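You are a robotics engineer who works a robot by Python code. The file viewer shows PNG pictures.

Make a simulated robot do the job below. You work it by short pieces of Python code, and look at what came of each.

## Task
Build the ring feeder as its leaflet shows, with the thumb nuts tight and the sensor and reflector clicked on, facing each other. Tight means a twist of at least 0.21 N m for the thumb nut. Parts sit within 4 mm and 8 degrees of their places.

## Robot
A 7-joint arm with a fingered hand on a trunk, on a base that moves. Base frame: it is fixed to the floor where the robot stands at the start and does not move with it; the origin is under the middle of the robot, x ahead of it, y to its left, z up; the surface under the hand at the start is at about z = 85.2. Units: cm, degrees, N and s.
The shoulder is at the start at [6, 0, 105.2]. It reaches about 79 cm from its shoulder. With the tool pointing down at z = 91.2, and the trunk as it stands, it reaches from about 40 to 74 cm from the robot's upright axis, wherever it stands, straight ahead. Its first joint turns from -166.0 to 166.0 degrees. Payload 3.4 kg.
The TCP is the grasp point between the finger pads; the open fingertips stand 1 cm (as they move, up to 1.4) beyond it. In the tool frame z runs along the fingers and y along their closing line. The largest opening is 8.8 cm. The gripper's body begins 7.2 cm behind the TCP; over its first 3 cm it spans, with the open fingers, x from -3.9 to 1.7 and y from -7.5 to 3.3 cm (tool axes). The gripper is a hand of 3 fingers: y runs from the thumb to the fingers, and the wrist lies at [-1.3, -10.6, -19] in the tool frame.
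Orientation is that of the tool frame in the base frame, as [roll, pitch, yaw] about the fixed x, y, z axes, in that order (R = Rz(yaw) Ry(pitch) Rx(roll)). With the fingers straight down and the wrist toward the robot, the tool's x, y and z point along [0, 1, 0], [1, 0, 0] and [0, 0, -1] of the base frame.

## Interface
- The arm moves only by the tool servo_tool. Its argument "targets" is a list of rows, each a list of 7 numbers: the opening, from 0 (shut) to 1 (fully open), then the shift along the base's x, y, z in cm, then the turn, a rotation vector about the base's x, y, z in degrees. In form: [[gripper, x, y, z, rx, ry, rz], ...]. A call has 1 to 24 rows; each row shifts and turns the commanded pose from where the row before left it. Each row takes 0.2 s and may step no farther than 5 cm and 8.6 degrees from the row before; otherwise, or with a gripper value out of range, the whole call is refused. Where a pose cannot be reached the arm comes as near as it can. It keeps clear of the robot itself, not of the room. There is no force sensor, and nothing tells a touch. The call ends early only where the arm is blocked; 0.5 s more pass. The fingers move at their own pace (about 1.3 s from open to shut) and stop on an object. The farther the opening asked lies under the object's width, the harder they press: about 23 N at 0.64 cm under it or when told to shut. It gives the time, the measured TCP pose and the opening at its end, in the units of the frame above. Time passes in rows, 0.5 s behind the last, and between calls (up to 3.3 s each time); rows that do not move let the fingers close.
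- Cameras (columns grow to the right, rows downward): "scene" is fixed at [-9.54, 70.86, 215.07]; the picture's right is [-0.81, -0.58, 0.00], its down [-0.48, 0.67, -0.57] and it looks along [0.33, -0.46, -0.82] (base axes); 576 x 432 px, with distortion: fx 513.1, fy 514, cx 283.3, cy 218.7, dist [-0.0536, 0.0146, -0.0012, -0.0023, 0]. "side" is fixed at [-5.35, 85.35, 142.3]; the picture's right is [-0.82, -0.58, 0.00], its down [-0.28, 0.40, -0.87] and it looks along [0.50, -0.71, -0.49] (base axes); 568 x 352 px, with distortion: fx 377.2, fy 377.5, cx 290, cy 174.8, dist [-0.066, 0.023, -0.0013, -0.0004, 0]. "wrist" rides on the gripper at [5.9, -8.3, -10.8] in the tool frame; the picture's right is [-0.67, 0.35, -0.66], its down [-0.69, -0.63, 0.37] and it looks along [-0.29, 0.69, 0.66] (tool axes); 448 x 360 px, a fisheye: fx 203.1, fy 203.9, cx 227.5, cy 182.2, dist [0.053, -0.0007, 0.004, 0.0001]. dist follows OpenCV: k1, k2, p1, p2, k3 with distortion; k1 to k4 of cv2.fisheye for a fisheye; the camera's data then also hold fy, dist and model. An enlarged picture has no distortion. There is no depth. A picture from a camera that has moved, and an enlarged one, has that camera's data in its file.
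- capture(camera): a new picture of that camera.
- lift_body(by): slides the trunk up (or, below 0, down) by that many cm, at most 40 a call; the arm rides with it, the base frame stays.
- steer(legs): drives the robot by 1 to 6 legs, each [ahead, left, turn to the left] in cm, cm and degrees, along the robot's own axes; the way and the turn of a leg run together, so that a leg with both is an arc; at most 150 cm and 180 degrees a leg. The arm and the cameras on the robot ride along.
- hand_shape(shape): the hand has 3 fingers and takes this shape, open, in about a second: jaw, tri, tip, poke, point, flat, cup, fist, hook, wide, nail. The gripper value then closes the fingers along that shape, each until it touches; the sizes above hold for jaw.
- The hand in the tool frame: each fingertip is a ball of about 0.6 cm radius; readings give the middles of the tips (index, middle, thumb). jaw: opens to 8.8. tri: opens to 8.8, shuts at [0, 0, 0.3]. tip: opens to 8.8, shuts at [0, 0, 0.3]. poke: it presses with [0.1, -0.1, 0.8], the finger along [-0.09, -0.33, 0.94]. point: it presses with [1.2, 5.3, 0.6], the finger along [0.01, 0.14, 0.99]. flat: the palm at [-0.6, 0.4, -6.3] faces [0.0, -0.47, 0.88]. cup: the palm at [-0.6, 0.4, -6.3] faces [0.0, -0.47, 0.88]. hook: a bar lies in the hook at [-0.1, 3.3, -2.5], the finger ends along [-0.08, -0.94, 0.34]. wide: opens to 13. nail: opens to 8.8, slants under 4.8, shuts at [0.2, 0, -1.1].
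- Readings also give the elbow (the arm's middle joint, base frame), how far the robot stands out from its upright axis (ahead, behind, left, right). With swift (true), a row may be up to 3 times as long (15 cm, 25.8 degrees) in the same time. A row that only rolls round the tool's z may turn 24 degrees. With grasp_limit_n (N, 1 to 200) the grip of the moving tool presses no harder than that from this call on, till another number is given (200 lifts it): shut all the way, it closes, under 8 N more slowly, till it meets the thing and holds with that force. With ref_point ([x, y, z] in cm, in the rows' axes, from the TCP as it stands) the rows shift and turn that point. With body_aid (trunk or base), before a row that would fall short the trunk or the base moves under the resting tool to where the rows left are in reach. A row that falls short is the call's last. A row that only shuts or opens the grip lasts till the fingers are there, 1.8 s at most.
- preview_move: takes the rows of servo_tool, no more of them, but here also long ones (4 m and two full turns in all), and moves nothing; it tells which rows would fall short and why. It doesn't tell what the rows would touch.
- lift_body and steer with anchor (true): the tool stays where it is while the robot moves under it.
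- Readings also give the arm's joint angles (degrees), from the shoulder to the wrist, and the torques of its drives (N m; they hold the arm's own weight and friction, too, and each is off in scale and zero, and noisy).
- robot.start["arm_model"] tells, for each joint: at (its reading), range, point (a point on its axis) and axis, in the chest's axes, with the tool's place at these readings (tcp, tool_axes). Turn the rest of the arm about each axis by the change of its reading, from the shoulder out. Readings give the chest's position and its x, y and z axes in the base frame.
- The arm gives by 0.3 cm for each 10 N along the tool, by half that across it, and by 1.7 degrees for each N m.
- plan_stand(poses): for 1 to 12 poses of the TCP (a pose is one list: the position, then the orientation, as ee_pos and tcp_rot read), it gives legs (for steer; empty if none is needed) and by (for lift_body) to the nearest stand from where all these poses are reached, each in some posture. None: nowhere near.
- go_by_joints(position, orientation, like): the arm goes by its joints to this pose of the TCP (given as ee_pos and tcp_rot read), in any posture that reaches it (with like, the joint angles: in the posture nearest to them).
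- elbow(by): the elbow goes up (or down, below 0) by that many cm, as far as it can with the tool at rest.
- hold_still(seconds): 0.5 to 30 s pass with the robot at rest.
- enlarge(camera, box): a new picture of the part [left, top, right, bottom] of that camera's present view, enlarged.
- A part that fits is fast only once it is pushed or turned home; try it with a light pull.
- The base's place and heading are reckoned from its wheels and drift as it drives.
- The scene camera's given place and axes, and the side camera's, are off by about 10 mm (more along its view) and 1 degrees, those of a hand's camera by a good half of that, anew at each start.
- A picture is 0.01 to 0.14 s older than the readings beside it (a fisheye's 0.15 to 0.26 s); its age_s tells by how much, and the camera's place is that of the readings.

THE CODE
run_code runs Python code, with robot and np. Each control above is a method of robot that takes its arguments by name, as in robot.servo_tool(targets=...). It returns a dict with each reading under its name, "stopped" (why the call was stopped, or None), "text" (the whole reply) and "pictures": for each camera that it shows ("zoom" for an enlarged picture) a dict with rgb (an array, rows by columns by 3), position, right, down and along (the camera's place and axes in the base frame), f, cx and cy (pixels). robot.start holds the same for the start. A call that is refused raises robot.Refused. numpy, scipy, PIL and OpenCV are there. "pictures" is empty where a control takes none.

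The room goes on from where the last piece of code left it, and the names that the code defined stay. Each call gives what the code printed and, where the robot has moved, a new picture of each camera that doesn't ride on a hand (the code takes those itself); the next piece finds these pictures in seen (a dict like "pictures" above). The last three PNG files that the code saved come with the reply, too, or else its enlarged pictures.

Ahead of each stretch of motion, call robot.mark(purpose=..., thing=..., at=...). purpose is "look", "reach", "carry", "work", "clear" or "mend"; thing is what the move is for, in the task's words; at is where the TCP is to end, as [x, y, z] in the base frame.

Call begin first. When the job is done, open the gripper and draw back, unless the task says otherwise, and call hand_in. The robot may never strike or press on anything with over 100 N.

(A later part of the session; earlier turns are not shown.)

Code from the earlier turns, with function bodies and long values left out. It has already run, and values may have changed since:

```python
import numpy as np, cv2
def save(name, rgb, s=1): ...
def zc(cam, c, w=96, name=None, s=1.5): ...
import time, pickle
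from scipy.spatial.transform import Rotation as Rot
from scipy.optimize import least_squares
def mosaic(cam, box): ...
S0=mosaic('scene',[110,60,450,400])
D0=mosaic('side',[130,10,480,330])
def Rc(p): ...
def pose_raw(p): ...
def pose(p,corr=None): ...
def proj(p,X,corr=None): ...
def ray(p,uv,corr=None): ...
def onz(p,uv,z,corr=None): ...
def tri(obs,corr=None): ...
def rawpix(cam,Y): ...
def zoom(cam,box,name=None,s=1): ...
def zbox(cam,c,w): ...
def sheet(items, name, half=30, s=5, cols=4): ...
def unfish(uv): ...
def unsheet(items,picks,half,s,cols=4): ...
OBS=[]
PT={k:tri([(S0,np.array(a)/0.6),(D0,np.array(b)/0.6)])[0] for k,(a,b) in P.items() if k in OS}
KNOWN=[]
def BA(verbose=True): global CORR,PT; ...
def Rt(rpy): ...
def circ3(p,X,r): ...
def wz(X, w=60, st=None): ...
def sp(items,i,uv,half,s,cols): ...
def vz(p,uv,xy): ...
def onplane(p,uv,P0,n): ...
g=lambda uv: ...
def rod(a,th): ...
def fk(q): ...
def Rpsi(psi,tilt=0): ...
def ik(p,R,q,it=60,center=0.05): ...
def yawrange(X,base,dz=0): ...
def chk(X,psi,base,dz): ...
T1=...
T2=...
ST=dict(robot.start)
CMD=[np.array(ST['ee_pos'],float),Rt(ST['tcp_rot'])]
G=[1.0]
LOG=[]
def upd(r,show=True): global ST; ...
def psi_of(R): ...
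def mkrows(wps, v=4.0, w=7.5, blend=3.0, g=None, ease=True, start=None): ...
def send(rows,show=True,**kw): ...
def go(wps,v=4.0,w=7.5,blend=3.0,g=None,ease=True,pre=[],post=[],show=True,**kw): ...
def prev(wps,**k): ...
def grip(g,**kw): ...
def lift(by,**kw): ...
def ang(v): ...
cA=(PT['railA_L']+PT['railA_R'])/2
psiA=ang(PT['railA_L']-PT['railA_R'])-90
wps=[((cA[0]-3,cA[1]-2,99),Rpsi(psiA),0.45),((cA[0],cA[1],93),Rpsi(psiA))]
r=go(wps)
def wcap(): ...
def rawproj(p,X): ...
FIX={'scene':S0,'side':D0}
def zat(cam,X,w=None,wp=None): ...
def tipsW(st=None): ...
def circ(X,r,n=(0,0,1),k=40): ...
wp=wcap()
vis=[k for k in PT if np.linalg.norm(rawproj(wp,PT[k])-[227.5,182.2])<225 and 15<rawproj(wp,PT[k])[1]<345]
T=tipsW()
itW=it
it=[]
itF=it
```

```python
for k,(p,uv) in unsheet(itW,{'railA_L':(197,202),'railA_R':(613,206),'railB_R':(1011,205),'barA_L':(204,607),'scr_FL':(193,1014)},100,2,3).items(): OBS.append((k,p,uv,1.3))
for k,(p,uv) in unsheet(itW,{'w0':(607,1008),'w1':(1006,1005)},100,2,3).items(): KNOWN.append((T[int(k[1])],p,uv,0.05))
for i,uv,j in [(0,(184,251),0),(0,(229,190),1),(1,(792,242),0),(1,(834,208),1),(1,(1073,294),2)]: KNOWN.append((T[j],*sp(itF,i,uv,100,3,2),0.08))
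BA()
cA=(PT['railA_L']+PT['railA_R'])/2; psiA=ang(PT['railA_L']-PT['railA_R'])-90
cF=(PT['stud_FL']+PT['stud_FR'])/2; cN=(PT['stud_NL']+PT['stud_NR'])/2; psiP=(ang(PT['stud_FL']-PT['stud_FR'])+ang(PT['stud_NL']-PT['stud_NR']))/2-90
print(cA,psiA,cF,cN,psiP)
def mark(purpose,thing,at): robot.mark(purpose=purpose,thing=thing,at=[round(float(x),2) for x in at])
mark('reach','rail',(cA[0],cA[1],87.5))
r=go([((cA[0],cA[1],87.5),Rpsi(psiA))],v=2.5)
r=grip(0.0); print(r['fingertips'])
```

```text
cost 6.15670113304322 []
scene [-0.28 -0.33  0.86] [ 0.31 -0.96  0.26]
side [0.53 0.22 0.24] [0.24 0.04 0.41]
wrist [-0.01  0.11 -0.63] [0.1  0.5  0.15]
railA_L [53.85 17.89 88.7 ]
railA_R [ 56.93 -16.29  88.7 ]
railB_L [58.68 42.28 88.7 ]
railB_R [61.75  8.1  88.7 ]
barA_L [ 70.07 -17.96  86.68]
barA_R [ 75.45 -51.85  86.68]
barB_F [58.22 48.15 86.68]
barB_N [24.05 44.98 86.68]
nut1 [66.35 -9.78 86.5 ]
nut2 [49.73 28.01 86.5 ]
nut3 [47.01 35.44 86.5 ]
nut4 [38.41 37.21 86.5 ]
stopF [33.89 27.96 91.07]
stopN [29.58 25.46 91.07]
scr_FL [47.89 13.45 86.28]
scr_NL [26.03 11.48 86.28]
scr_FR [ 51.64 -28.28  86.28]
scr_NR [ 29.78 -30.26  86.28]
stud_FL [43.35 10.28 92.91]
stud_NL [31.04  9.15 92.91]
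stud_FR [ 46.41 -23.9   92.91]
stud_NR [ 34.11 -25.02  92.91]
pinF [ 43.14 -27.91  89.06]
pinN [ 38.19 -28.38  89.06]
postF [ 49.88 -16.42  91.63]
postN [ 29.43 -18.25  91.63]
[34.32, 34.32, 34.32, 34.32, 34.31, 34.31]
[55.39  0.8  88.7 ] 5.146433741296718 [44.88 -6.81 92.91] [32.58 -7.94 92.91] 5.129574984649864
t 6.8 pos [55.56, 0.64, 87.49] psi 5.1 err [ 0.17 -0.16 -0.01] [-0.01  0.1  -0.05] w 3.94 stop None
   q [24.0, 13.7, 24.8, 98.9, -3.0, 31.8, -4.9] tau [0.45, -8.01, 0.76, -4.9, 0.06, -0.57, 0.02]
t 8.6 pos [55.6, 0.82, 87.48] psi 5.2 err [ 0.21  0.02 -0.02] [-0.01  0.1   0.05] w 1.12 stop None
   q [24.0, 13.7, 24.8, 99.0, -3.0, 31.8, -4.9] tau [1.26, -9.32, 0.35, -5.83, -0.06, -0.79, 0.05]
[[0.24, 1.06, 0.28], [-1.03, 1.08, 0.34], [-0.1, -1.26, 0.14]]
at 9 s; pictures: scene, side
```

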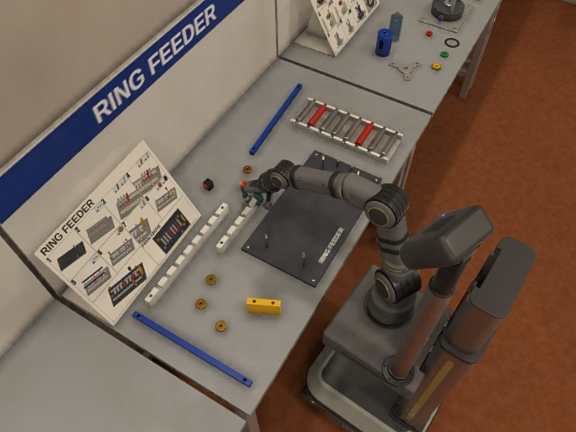

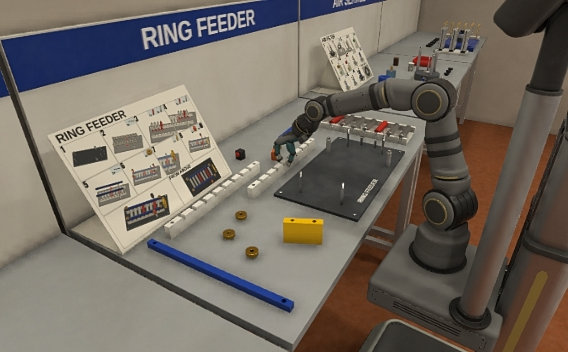

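```python
from scipy.ndimage import map_coordinates, gaussian_filter
# model: arrays of points X, tangents Tn, two face normals (visibility), and polylines for drawing
class Model:
    def __init__(s): s.X=[];s.T=[];s.N=[];s.lines=[];s.W=[]
    def seg(s,a,b,n1,n2,step=0.25,w=1.0):
        a=np.array(a,float);b=np.array(b,float);L=np.linalg.norm(b-a);k=max(2,int(L/step))
        for t in (np.arange(k)+0.5)/k: s.X.append(a+t*(b-a));s.T.append((b-a)/L);s.N.append([n1,n2]);s.W.append(w)
        s.lines.append((np.array([a,b]),np.array([n1,n2],float)))
    def circle(s,c,r,n=(0,0,1),k=32,w=1.0):
        pts=circ(c,r,n,k+1)
        for i in range(k):
            t=np.cross(n,pts[i]-np.array(c)); s.X.append(pts[i]);s.T.append(t/np.linalg.norm(t));s.N.append([n,n]);s.W.append(w)
        s.lines.append((pts,np.array([n,n],float)))
    def box(s,lo,hi,top=True,step=0.25):
        for ax in range(3):
            o=[i for i in range(3) if i!=ax]
            for s0 in (0,1):
                for s1 in (0,1):
                    if not top and ax==0 and s1==1: continue
                    a=np.zeros(3);b=np.zeros(3);a[ax]=lo[ax];b[ax]=hi[ax]
                    a[o[0]]=b[o[0]]=(lo,hi)[s0][o[0]];a[o[1]]=b[o[1]]=(lo,hi)[s1][o[1]]
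                    s.seg(a,b,np.eye(3)[o[0]]*(2*s0-1),np.eye(3)[o[1]]*(2*s1-1),step)
    def done(s):
        s.X=np.array(s.X);s.T=np.array(s.T);s.N=np.array(s.N,float);s.W=np.array(s.W);return s
HL=17.17
RAIL=Model(); RAIL.box((-18.97,-0.8,-3.55),(18.97,0.8,0),top=False)
e=[-18.97]+[x for c in range(-14,15,4) for x in (c-0.6,c+0.6)]+[18.97]
for i in range(0,18,2):
    for sy in (-1,1): RAIL.seg((e[i],0.8*sy,0),(e[i+1],0.8*sy,0),(0,0,1),(0,sy,0))
for sx in (-1,1): RAIL.circle((sx*HL,0,0),0.475)
RAIL.done()
BAR=Model(); BAR.box((-18.95,-0.79,-1.56),(18.95,0.79,0))
for sx in (-1,1): BAR.circle((sx*HL,0,0),0.485)
BAR.done()
def smooth(p):
    if '_g' not in p: p['_g']=gaussian_filter(p['rgb'].astype(np.float32),(0.9,0.9,0))
    return p['_g']
def edges(M,t,R,p,rad,thr=2.5):
    X=M.X@R.T+t; c,Rw=pose(p); v=c-X; v/=np.linalg.norm(v,axis=1)[:,None]
    vis=np.einsum('ijk,ik->ij',M.N@R.T,v).max(1)>0.12
    vis&=((X-c)@Rw[:,2])>1
    uv=proj(p,X); d=proj(p,X+0.01*(M.T@R.T))-uv; d/=np.linalg.norm(d,axis=1)[:,None]+1e-12; n=np.stack([-d[:,1],d[:,0]],1)
    # px per cm across the edge
    side=np.cross(M.T@R.T,v); side/=np.linalg.norm(side,axis=1)[:,None]+1e-9
    sc=np.abs(np.sum((proj(p,X+0.01*side)-uv)*n,1))/0.01
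    h,w=p['rgb'].shape[:2]; m=rad*sc+4
    vis&=(uv[:,0]>m)&(uv[:,0]<w-m)&(uv[:,1]>m)&(uv[:,1]<h-m)
    idx=np.where(vis)[0]
    if len(idx)==0: return idx,None,None,None
    g=smooth(p); K=41; ss=np.linspace(-1,1,K)[None,:]*np.maximum(rad*sc[idx,None],2.0)
    def samp(off):
        o=0
        for tt in (-1.5,0,1.5):
            q=uv[idx,None,:]+(ss+off)[...,None]*n[idx,None,:]+tt*d[idx,None,:]
            o=o+np.stack([map_coordinates(g[...,c_],[q[...,1],q[...,0]],order=1) for c_ in range(3)],-1)
        return o/3
    gr=np.linalg.norm(samp(0.8)-samp(-0.8),axis=-1)
    sco=gr*np.exp(-0.5*(np.linspace(-1,1,K)/0.9)**2)
    j=sco.argmax(1); ar=np.arange(len(idx)); ok=(j>0)&(j<K-1)&(gr[ar,j]>thr)
    j=j.clip(1,K-2); a,b,c_=gr[ar,j-1],gr[ar,j],gr[ar,j+1]; ok&=(b>=a*0.98)&(b>=c_*0.98)
    fr=np.clip(0.5*(a-c_)/np.minimum(a-2*b+c_,-1e-6),-1,1); s=ss[ar,j]+fr*(ss[:,1]-ss[:,0])
    return idx[ok],(uv[idx]+s[:,None]*n[idx])[ok],n[idx][ok],sc[idx][ok]
def fit(M,t,R,pics,rads=(0.35,0.25,0.15,0.1,0.07),free=(1,1,1,1,1,1),prior=(1,1,1,.1,.1,.1),verbose=True):
    t=np.array(t,float); R=R.copy(); fr=np.array(free,bool)
    for rad in rads:
        E=[(p,)+edges(M,t,R,p,rad) for p in pics]; E=[e for e in E if len(e[1])]
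        def res(y):
            x=np.zeros(6); x[fr]=y; R2=Rot.from_rotvec(x[3:]).as_matrix()@R
            return np.concatenate([np.sum((proj(p,M.X[i]@R2.T+t+x[:3])-q)*n,1)/sc*M.W[i] for p,i,q,n,sc in E]+[0.02*y/np.array(prior)[fr]])
        sol=least_squares(res,np.zeros(fr.sum()),loss='cauchy',f_scale=max(0.02,rad/6))
        x=np.zeros(6); x[fr]=sol.x; t=t+x[:3]; R=Rot.from_rotvec(x[3:]).as_matrix()@R
    if verbose:
        r=sol.fun; o=0; s=''
        for p,i,q,n,sc in E: s+=f" {p['cam']}:{len(i)}/{np.median(np.abs(r[o:o+len(i)])):.3f}"; o+=len(i)
        print('fit',s)
    return t,R
def over(M,t,R,p):
    c,Rw=pose(p); out=[]
    for pts,N in M.lines:
        X=pts@R.T+t
        if len(X)==2: X=np.linspace(X[0],X[1],40)
        v=c-X.mean(0)
        if ((N@R.T)@v).max()>0:
            X=X[((X-c)@Rw[:,2])>1]
            if len(X)>1: out.append(proj(p,X).clip(-5000,5000))
    return out
def Rz(a): return Rot.from_euler('z',a,degrees=True).as_matrix()
def eul(R): return Rot.from_matrix(R).as_euler('xyz',degrees=True)
def barpics(t,R,cams=('scene','side','wrist'),us=(-16.5,16.5)):
    wp=wcap() if 'wrist' in cams else None; out=[]
    for cam in cams:
        for u in us:
            X=t+R@np.array([u,0,-1.0]); p=zat(cam,X,None if cam!='wrist' else 75,wp); p['X']=X; out.append(p)
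    return out
def showfit(M,t,R,pics,name='a.png',cols=3,extra=[]):
    it=[]
    for p in pics:
        half=100 if p['cam']!='wrist' else 200
        c=proj(p,p['X']); ov=over(M,t,R,p)+[proj(p,e) for e in extra]
        q=dict(p)
        if half==200:
            q['rgb']=cv2.resize(p['rgb'],None,fx=0.5,fy=0.5,interpolation=cv2.INTER_AREA); c=(c-0.5)/2; ov=[(o-0.5)/2 for o in ov]
        it.append((p['cam'],q,c,ov))
    sheet(it,name,half=100,s=2,cols=cols)
cB=(PT['railB_L']+PT['railB_R'])/2; psiB=ang(PT['railB_L']-PT['railB_R'])-90
t,R=fit(RAIL,cB,Rz(psiB+90),[S0,D0]); print('railB',t,eul(R),cB,psiB)
pics=barpics(cA,Rz(psiA+90))
t,R=fit(RAIL,cA,Rz(psiA+90),pics); print('railA',t,eul(R))
showfit(RAIL,t,R,pics)
it=[]
for cam in ('scene','side','wrist'):
    p=zat(cam,ST['ee_pos'],None if cam!='wrist' else 100); it.append((cam,p,proj(p,ST['ee_pos'])))
sheet(it,'b.png',half=100,s=2,cols=3)
```

```text
fit  scene:490/0.006 side:486/0.007
railB [60.22 25.2  88.7 ] [ 0.27 -0.03 95.18] [60.22 25.19 88.7 ] 5.140565996434972
fit  scene:83/0.020 scene:242/0.009 side:266/0.009 side:293/0.007 wrist:137/0.015 wrist:99/0.008
railA [55.39  0.81 88.7 ] [ 0.31 -0.06 95.21]
at 9 s; pictures: a.png, b.png
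```

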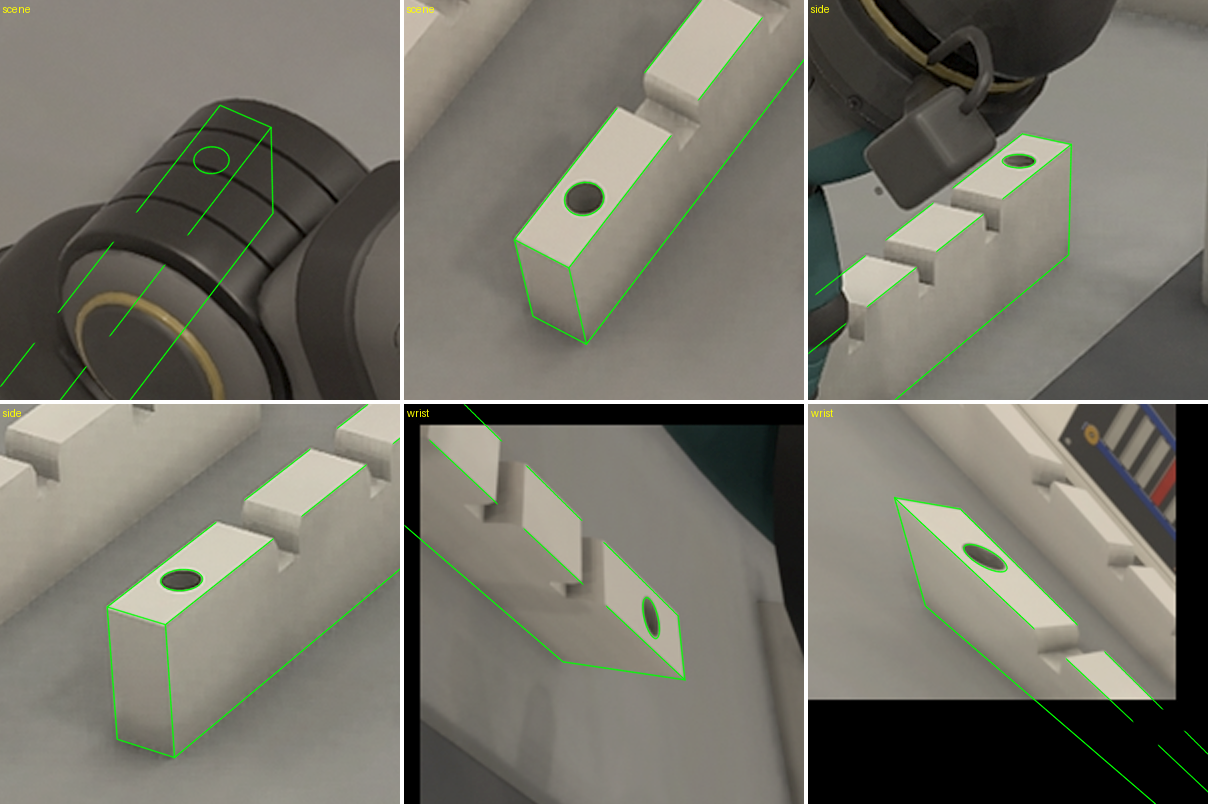

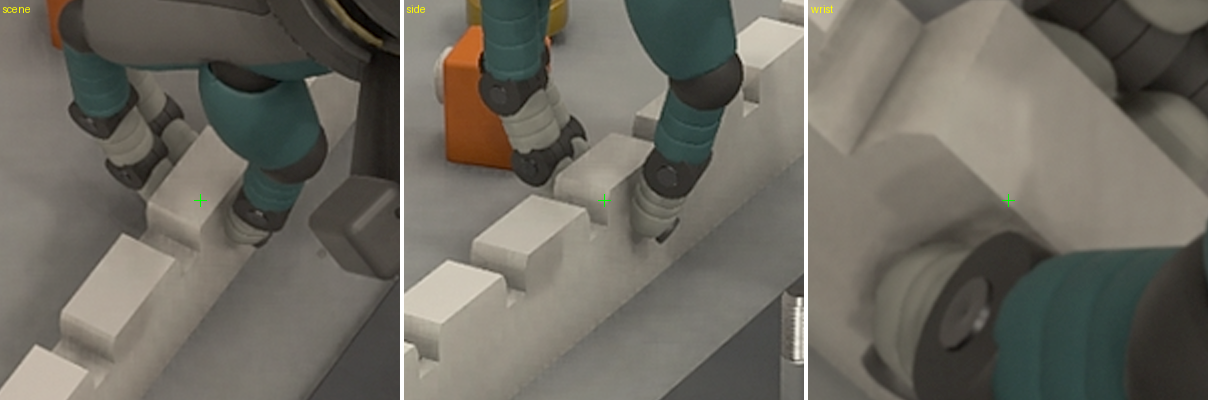

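```python
HELD={}
def sethold(t,R):
    Rh=Rt(ST['tcp_rot']); HELD['t']=Rh.T@(t-np.array(ST['ee_pos'])); HELD['R']=Rh.T@R
def heldpose():
    Rh=Rt(ST['tcp_rot']); return np.array(ST['ee_pos'])+Rh@HELD['t'],Rh@HELD['R']
sethold(t,R)
p0=CMD[0].copy(); d=cF-t
mark('carry','rail',(cF[0],cF[1],88.4))
r=go([((p0[0],p0[1],96.8),CMD[1],None,3.0),((p0[0]+d[0],p0[1]+d[1],96.3),Rpsi(psiP))],v=3.5,blend=3)
t,R=heldpose(); print('pred',t,eul(R))
pics=barpics(t,R)
t,R=fit(RAIL,t,R,pics,rads=(0.6,0.4,0.25,0.15,0.1,0.07)); print('rail',t,eul(R))
def holeerr(t,R,h,kL,kR):
    eL=PT[kL]-(t+R@[HL,0,-h]); eR=PT[kR]-(t+R@[-HL,0,-h]); print('stud - hole bottom: L',eL,'R',eR); return eL,eR
holeerr(t,R,3.55,'stud_FL','stud_FR')
showfit(RAIL,t,R,pics,extra=[circ(PT[k],0.3) for k in ('stud_FL','stud_FR')])
```

```text
t 10.9 pos [45.06, -6.82, 96.17] psi 5.2 err [ 0.18 -0.   -0.13] [ 0.   -0.    0.07] w 0.83 stop None
   q [34.3, -10.5, 14.7, 108.6, 22.7, 49.1, -34.2] tau [0.29, -7.01, -0.56, -7.4, 0.36, -0.78, 0.1]
pred [44.85 -6.83 97.39] [ 0.21 -0.06 95.21]
fit  scene:71/0.022 scene:30/0.026 side:101/0.017 side:77/0.019 wrist:39/0.019 wrist:26/0.013
rail [44.65 -6.92 97.71] [-3.45 -0.74 95.1 ]
stud - hole bottom: L [ 0.02  0.04 -1.48] R [ 0.03  0.06 -1.04]
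at 11 s; pictures: scene, side, a.png
```

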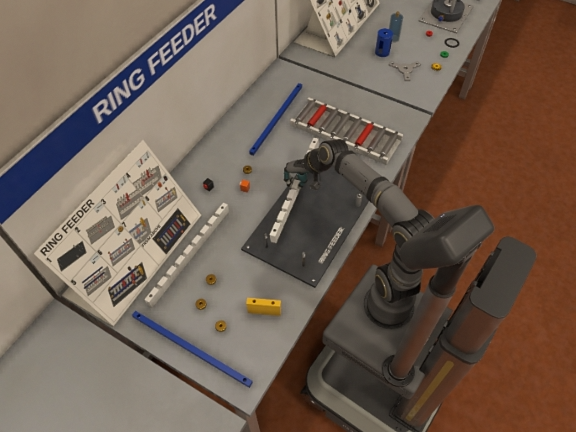

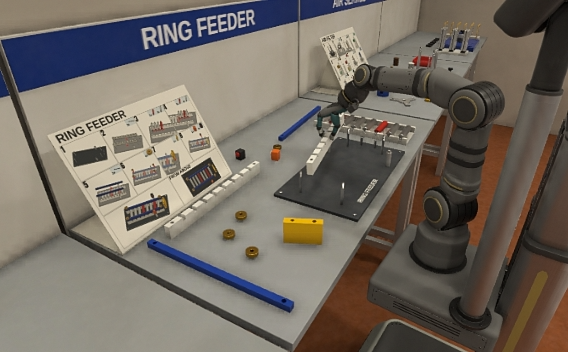

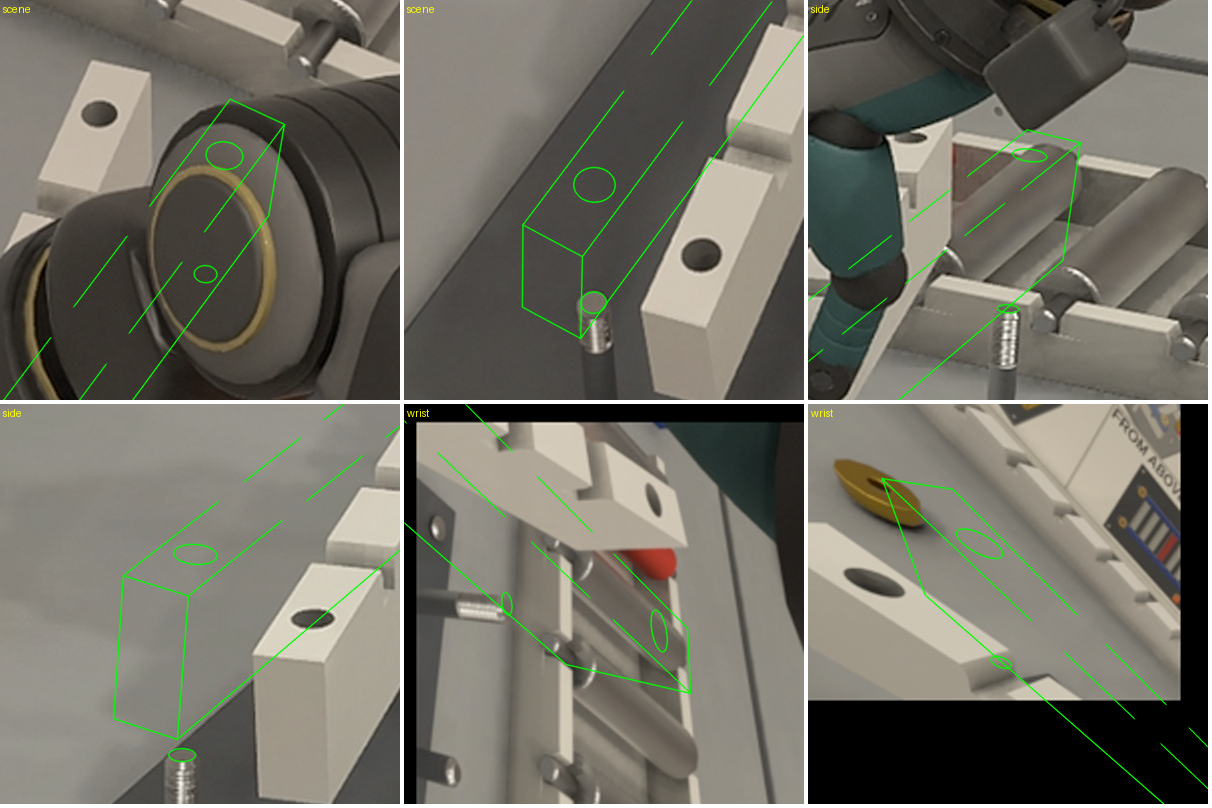

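```python
print(ST['fingertips'])
itP=[]
for p in pics:
    c=proj(p,p['X']); itP.append((p['cam'],p,c))
def sps(i,uv):
    p=pics[i]; T=400; k=1 if p['cam']=='wrist' else 2
    return p,itP[i][2]+(np.array([uv[0]-(i%3)*404,uv[1]-(i//3)*404])-200)/k
XR,e=tri([sps(0,(99,114)),sps(2,(910,138)),sps(4,(654,499))]); print(XR,e)
XL,e=tri([sps(1,(701,255)),sps(3,(313,619)),sps(5,(875,582))]); print(XL,e,np.linalg.norm(XL-XR))
def fromholes(XL,XR):
    x=(XL-XR)/np.linalg.norm(XL-XR); y=np.cross([0,0,1],x); y/=np.linalg.norm(y); return (XL+XR)/2,np.array([x,y,np.cross(x,y)]).T
t,R=fromholes(XL,XR); pics=barpics(t,R)
t,R=fit(RAIL,t,R,pics); print('rail',t,eul(R))
showfit(RAIL,t,R,pics,extra=[circ(PT[k],0.3) for k in ('stud_FL','stud_FR')])
def handview(name='b.png',X=None,tips=True,ww=110):
    X=np.array(ST['ee_pos']) if X is None else np.array(X); ims=[]; T=tipsW()
    for cam in ('scene','side','wrist'):
        p=zat(cam,X,None if cam!='wrist' else ww); c=proj(p,X); s=3 if cam!='wrist' else 1.3
        M=np.array([[s,0,270-s*c[0]],[0,s,270-s*c[1]]]); im=cv2.warpAffine(p['rgb'],M,(540,540),flags=cv2.INTER_CUBIC); im=(255*(im/255.)**0.75).astype(np.uint8)
        if tips:
            for tt in T: cv2.polylines(im,[np.round(((circ3(p,tt,0.6)-c)*s+270)*16).astype(np.int32)],False,(0,255,0),1,cv2.LINE_AA,4)
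        ims.append(im)
    save(name,np.hstack(ims))
handview()
```

```text
[[0.91, 0.79, 0.32], [-0.98, 1.2, 0.41], [-0.16, -1.32, 0.23]]
[ 49.48 -23.21  97.72] [0.027, 0.155, 0.158]
[40.38  9.71 96.87] [0.068, 0.062, 0.047] 34.15637864471902
fit  scene:119/0.017 scene:227/0.007 side:206/0.011 side:217/0.007 wrist:12/0.018 wrist:42/0.020
rail [45.04 -6.84 97.11] [  3.34   1.2  105.42]
at 11 s; pictures: a.png, b.png
```

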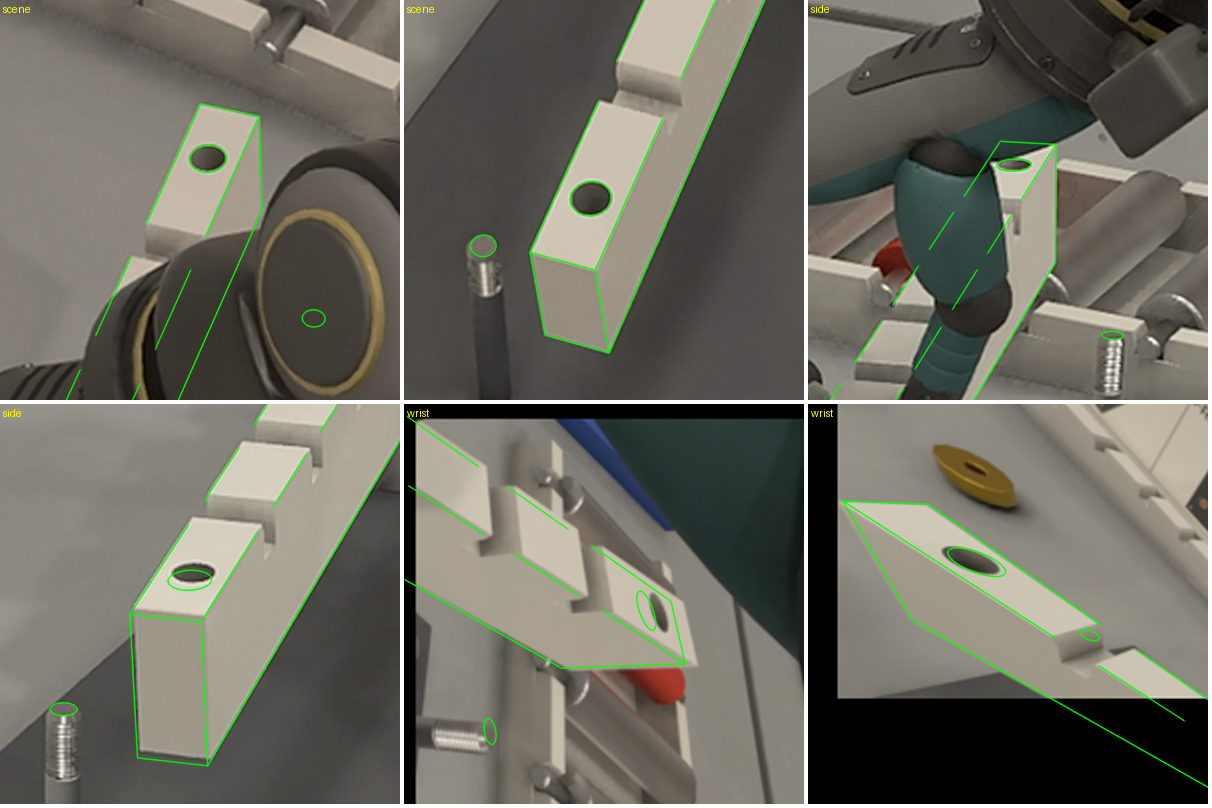

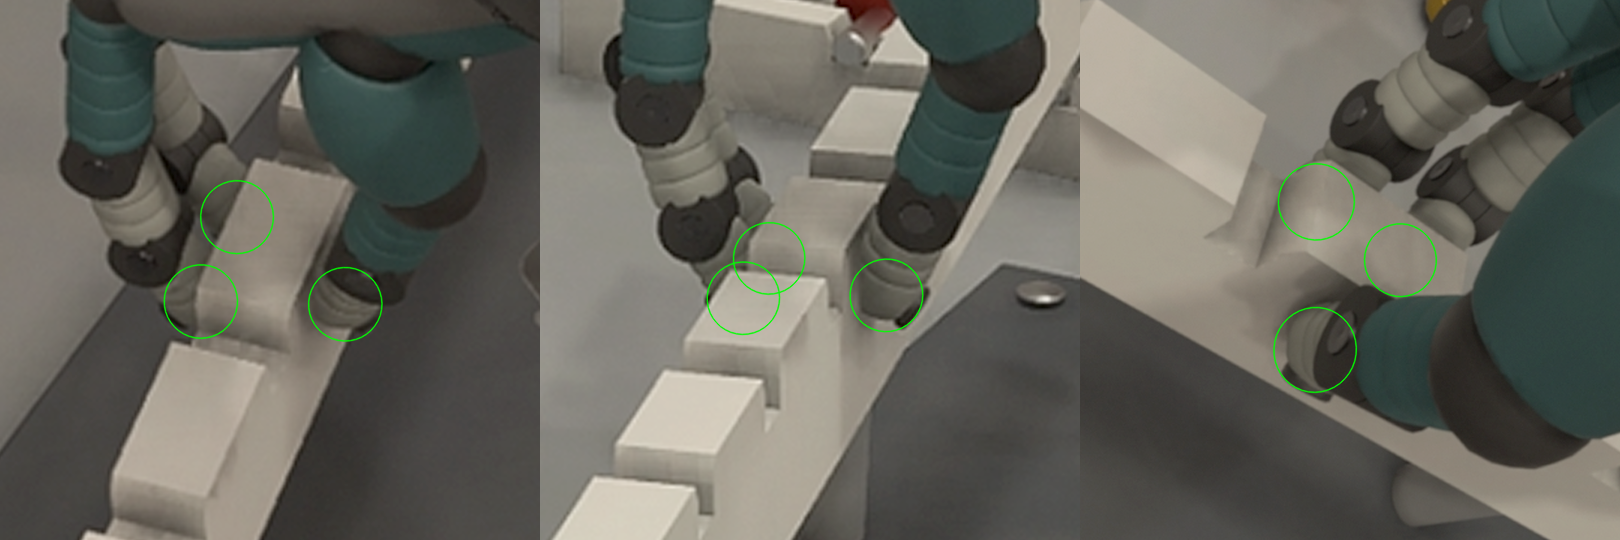

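```python
pics=barpics(t,R)
for sub in (pics[:4],pics):
    t2,R2=fit(RAIL,t+[-0.1,0.1,0.15],R,sub,rads=(0.4,0.3,0.25,0.15,0.1,0.07)); print('rail',t2,eul(R2))
showfit(RAIL,t2,R2,pics,extra=[circ(PT[k],0.3) for k in ('stud_FL','stud_FR')])
print([p['age_s'] for p in pics],pics[-1]['position'])
r=robot.preview_move(targets=[[0,0,0,0,0,0,0]]); print(r['text'],list(r.keys()))
```

```text
fit  scene:122/0.011 scene:166/0.007 side:214/0.007 side:287/0.006
rail [45.09 -6.98 97.09] [  3.31   0.81 105.55]
fit  scene:120/0.018 scene:227/0.008 side:216/0.010 side:216/0.006 wrist:12/0.019 wrist:41/0.016
rail [45.04 -6.84 97.11] [  3.34   1.21 105.41]
[0.11, 0.11, 0.086, 0.086, 0.171, 0.171] [ 36.27  -1.79 107.01]
every row is in reach
fingertips at the last pose, as now bent (base frame): [[45.7, -6.0, 96.0], [46.3, -7.8, 95.9], [43.7, -7.2, 96.1]] ['stopped', 'text', 'every row is in reach', 'fingertips at the last pose, as now bent (base frame)', 'pictures']
at 11 s; pictures: scene, side, a.png
```

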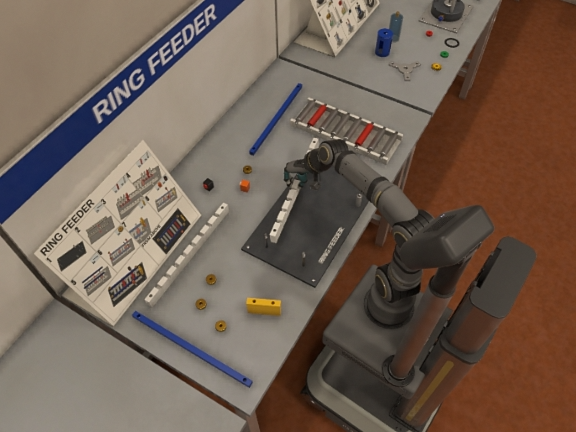

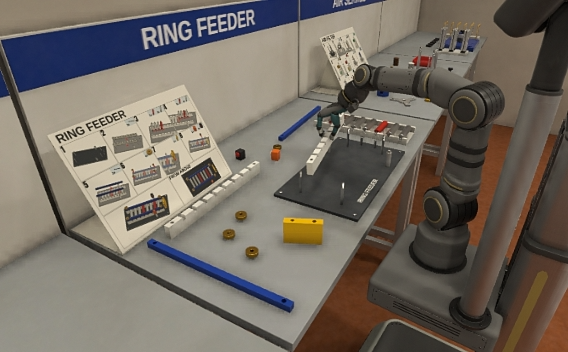

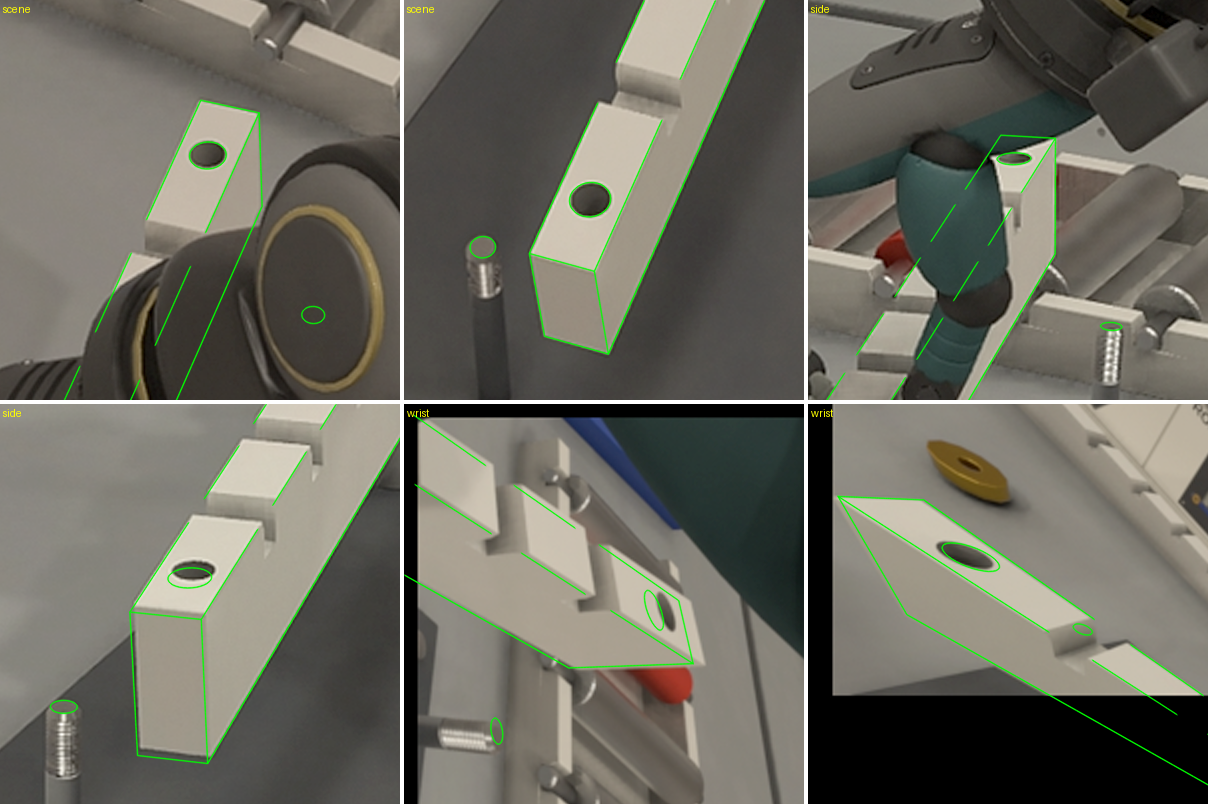

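```python
r=upd(robot.hold_still(seconds=1.0)); print(r['fingertips'])
pics=barpics(t,R)
for sub in (pics[:4],pics):
    t2,R2=fit(RAIL,t+[-0.1,0.1,0.15],R,sub,rads=(0.5,0.4,0.3,0.25,0.15,0.1,0.07)); print('rail',t2,eul(R2))
showfit(RAIL,t2,R2,pics,extra=[circ(PT[k],0.3) for k in ('stud_FL','stud_FR')])
```

```text
t 11.9 pos [45.08, -6.83, 96.16] psi 4.9 err [ 0.2  -0.01 -0.14] [-0.11  0.09 -0.23] w 0.81 stop None
   q [34.3, -10.5, 14.8, 108.5, 22.4, 49.1, -33.8] tau [0.21, -7.29, -0.04, -7.2, 0.39, -0.8, 0.0]
[[0.82, 1.24, 0.33], [-0.88, 0.48, 0.13], [1.17, -1.12, 0.2]]
fit  scene:33/0.023 scene:15/0.014 side:117/0.027 side:54/0.019
rail [45.48 -6.85 96.87] [  1.69   1.68 103.82]
fit  scene:42/0.024 scene:14/0.020 side:108/0.026 side:56/0.021 wrist:50/0.015 wrist:4/0.024
rail [45.46 -6.73 96.8 ] [  2.32   2.   104.02]
at 12 s; pictures: scene, side, a.png
```

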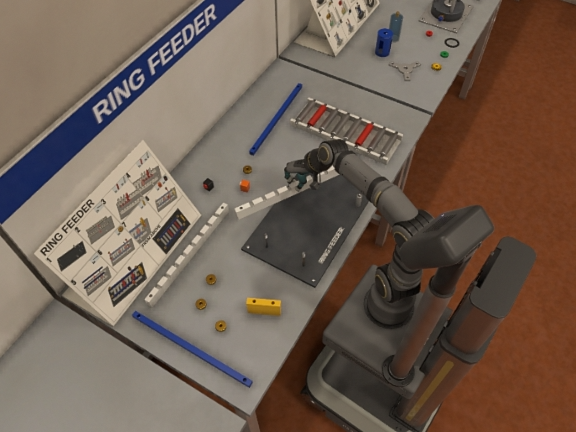

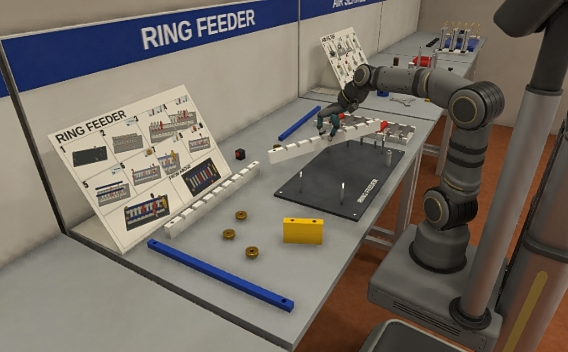

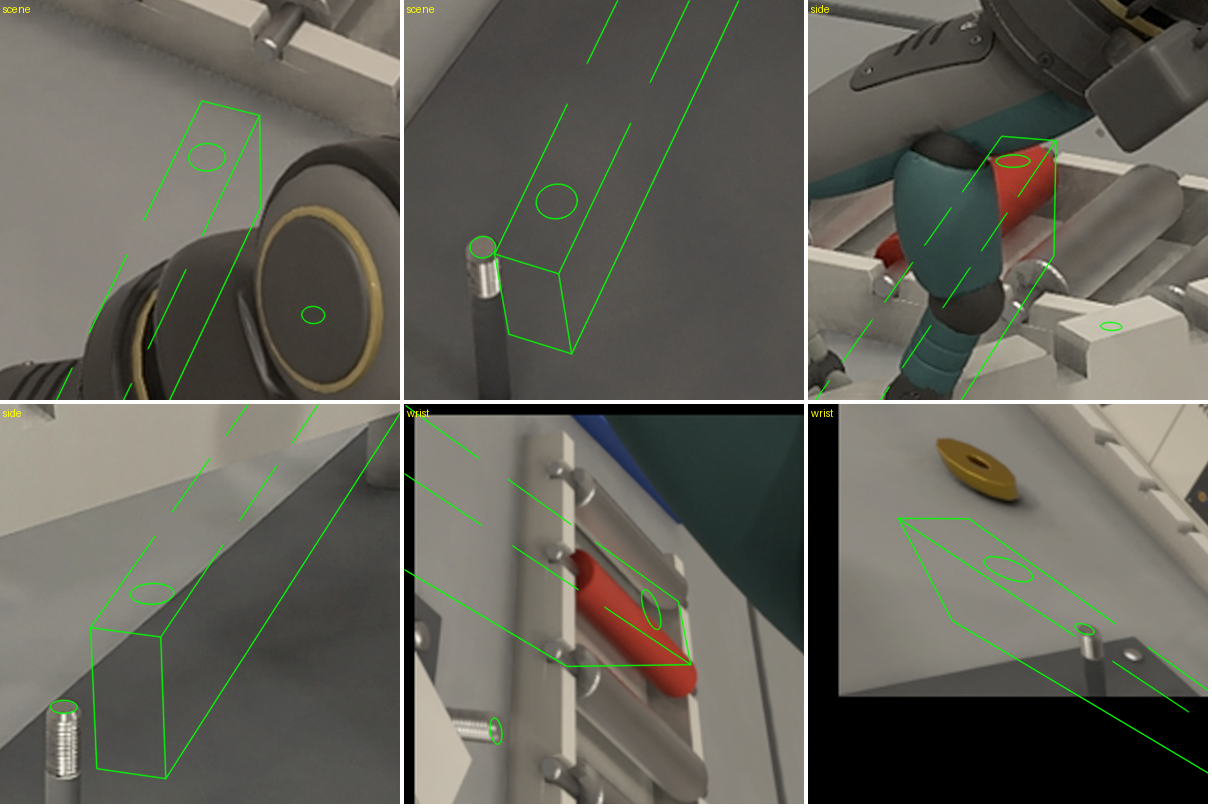

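```python
handview('a.png')
mark('mend','rail',CMD[0]+[0,0,1])
r=send([[0,0,0,0.5,0,0,0],[0,0,0,0.5,0,0,0],[0,0,0,0,0,0,0]],grasp_limit_n=9); print(r['fingertips'])
for i in range(2):
    r=upd(robot.hold_still(seconds=0.5),False); print(r['time_s'],r['width'],r['fingertips'])
handview('b.png')
```

```text
t 13.1 pos [44.97, -6.87, 97.37] psi 5.1 err [ 0.09 -0.05  0.07] [-0.01  0.1  -0.03] w 1.13 stop None
   q [34.3, -10.6, 14.6, 106.7, 22.0, 51.1, -33.3] tau [0.12, -6.7, -0.33, -7.3, 0.46, -0.88, 0.12]
[[0.51, 1.02, 0.26], [-0.86, 0.98, 0.18], [0.04, -1.4, 0.21]]
13.6 1.14 [[0.51, 1.02, 0.26], [-0.86, 1.13, 0.33], [-0.06, -1.45, 0.19]]
14.1 1.17 [[0.51, 1.02, 0.26], [-0.86, 1.13, 0.33], [0.0, -1.45, 0.22]]
at 14 s; pictures: scene, side, a.png, b.png
```

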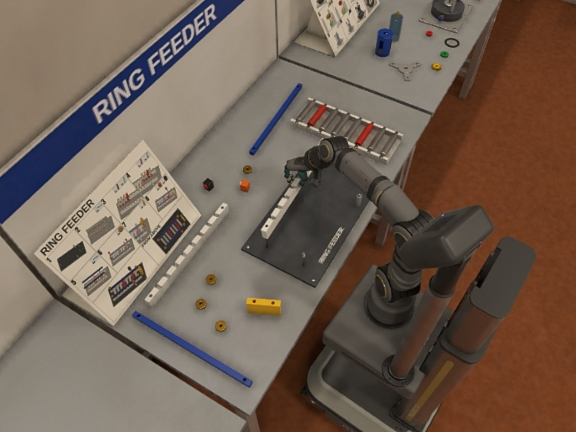

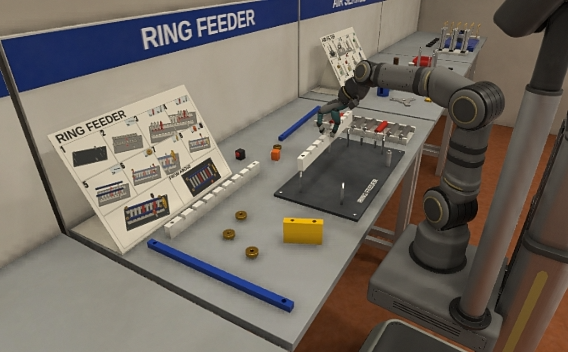

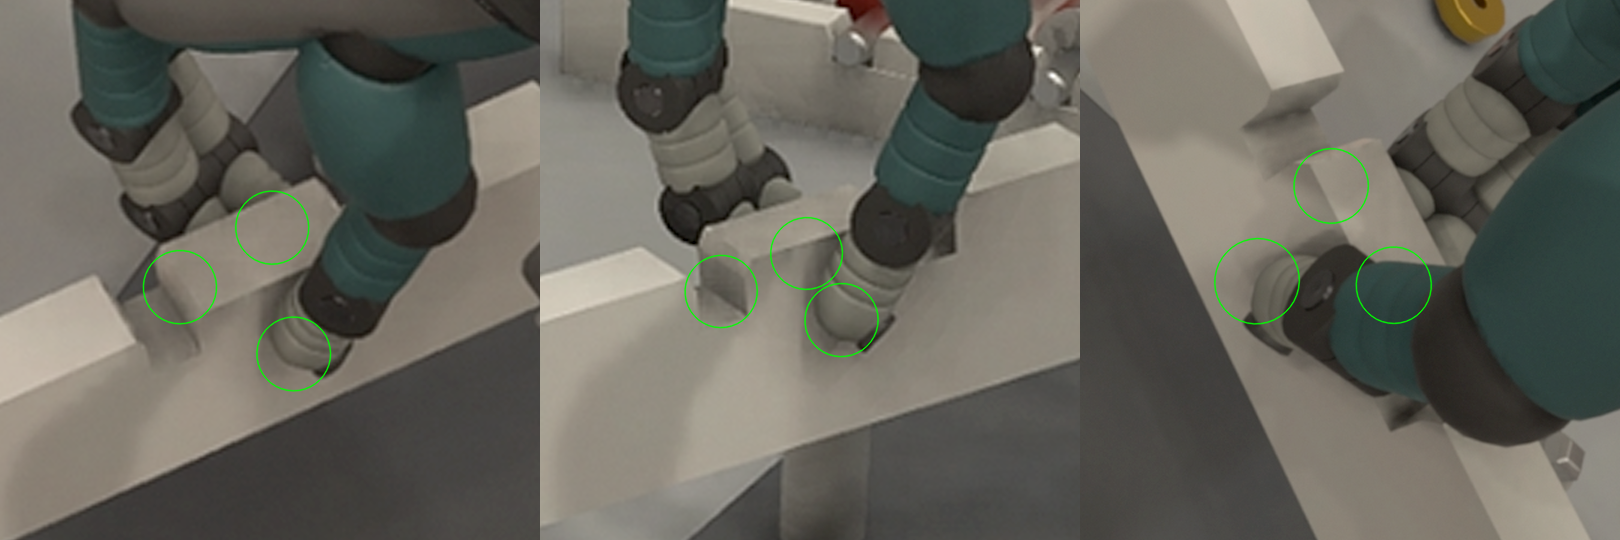

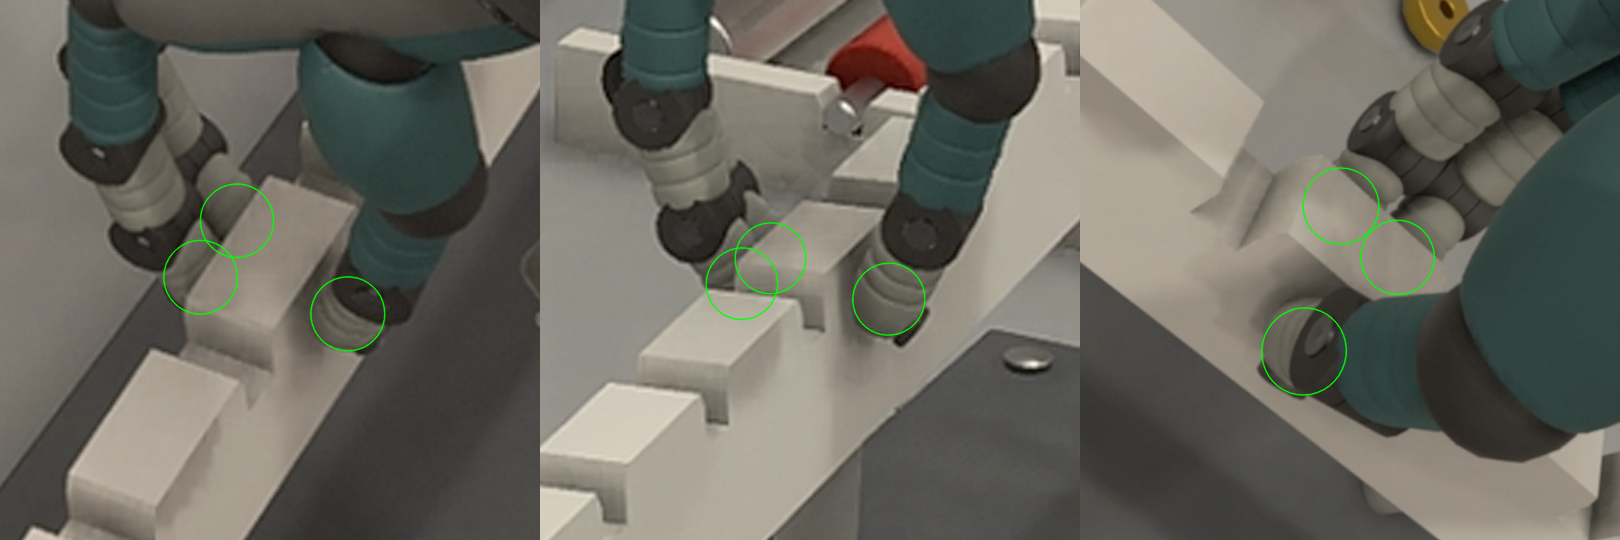

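```python
def gradmap(p):
    if '_m' not in p:
        g=gaussian_filter(p['rgb'].astype(np.float32),(1.5,1.5,0)); p['_m']=(np.gradient(g,axis=1),np.gradient(g,axis=0))
    return p['_m']
def score(M,t,R,pics,sub=2):
    s=0; X=M.X[::sub]@R.T+t; Tn=M.T[::sub]@R.T; N=M.N[::sub]@R.T
    for p in pics:
        if '_pose' not in p: p['_pose']=pose(p)
        c,Rw=p['_pose']; v=c-X; vis=np.einsum('ijk,ik->ij',N,v).max(1)>0
        Y=(X-c)@Rw; Y2=Y+0.01*(Tn@Rw); uv=Y[:,:2]/Y[:,2:]*p['f']+[p['cx'],p['cy']]; d=Y2[:,:2]/Y2[:,2:]*p['f']+[p['cx'],p['cy']]-uv
        h,w=p['rgb'].shape[:2]; vis&=(Y[:,2]>1)&(uv[:,0]>1)&(uv[:,0]<w-2)&(uv[:,1]>1)&(uv[:,1]<h-2)
        if not vis.any(): continue
        d=d[vis]; d/=np.linalg.norm(d,axis=1)[:,None]; q=np.round(uv[vis]).astype(int); gx,gy=gradmap(p)
        gn=np.linalg.norm(-d[:,1:]*gx[q[:,1],q[:,0]]+d[:,:1]*gy[q[:,1],q[:,0]],axis=1)
        s+=np.minimum(gn,8).sum()
    return s
from scipy.optimize import differential_evolution
def search(M,t,R,pics,dt=(0.4,0.4,0.4),dr=(4,3,6),it=40,seed=0):
    def f(x): return -score(M,t+x[:3],R@Rot.from_euler('xyz',x[3:],degrees=True).as_matrix(),pics)
    b=[(-a,a) for a in list(dt)+list(dr)]
    sol=differential_evolution(f,b,maxiter=it,popsize=14,seed=seed,polish=False,x0=np.zeros(6),tol=0)
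    x=sol.x; return t+x[:3],R@Rot.from_euler('xyz',x[3:],degrees=True).as_matrix()
def measbar(M,t,R,dt=(0.4,0.4,0.4),dr=(4,3,6),name='a.png',studs=(),cams=('scene','side','wrist')):
    pics=barpics(t,R,cams); fx=[p for p in pics if p['cam']!='wrist']
    t,R=search(M,t,R,pics,dt,dr)
    t,R=fit(M,t,R,pics,rads=(0.25,0.2,0.15,0.1)); print('all  ',t,eul(R))
    t,R=fit(M,t,R,fx,rads=(0.2,0.15,0.1,0.07)); print('fixed',t,eul(R))
    if name: showfit(M,t,R,pics,name,extra=[circ(PT[k],0.3) for k in studs])
    return t,R
t0=time.time()
t,R=measbar(RAIL,np.array([44.8,-6.85,98.3]),Rz(99),studs=('stud_FL','stud_FR')); print(time.time()-t0)
holeerr(t,R,3.55,'stud_FL','stud_FR')
r=upd(robot.hold_still(seconds=0.6),False); print(r['time_s'],r['width'],r['fingertips'])
t,R=measbar(RAIL,t,R,dr=(2,1,3),name='b.png',studs=('stud_FL','stud_FR'))
holeerr(t,R,3.55,'stud_FL','stud_FR')
```

```text
fit  scene:71/0.030 scene:244/0.012 side:197/0.010 side:308/0.010 wrist:145/0.013 wrist:22/0.018
all   [44.97 -6.75 97.9 ] [ 5.38  1.01 97.42]
fit  scene:88/0.012 scene:245/0.008 side:245/0.011 side:305/0.013
fixed [44.89 -6.77 98.  ] [ 5.19  1.39 97.13]
14.44452691078186
stud - hole bottom: L [ 0.9   0.14 -1.13] R [-0.3   0.03 -1.97]
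14.7 1.17 [[0.51, 1.02, 0.26], [-0.86, 1.13, 0.33], [0.0, -1.45, 0.22]]
fit  scene:53/0.027 scene:194/0.017 side:214/0.010 side:302/0.010 wrist:41/0.028 wrist:41/0.037
all   [44.74 -6.8  98.18] [ 4.91  0.   96.16]
fit  scene:78/0.026 scene:236/0.010 side:216/0.010 side:301/0.009
fixed [44.85 -6.79 98.05] [ 4.92 -0.41 96.53]
stud - hole bottom: L [ 0.76  0.02 -1.73] R [-0.09 -0.04 -1.49]
at 15 s; pictures: scene, side, a.png, b.png
```

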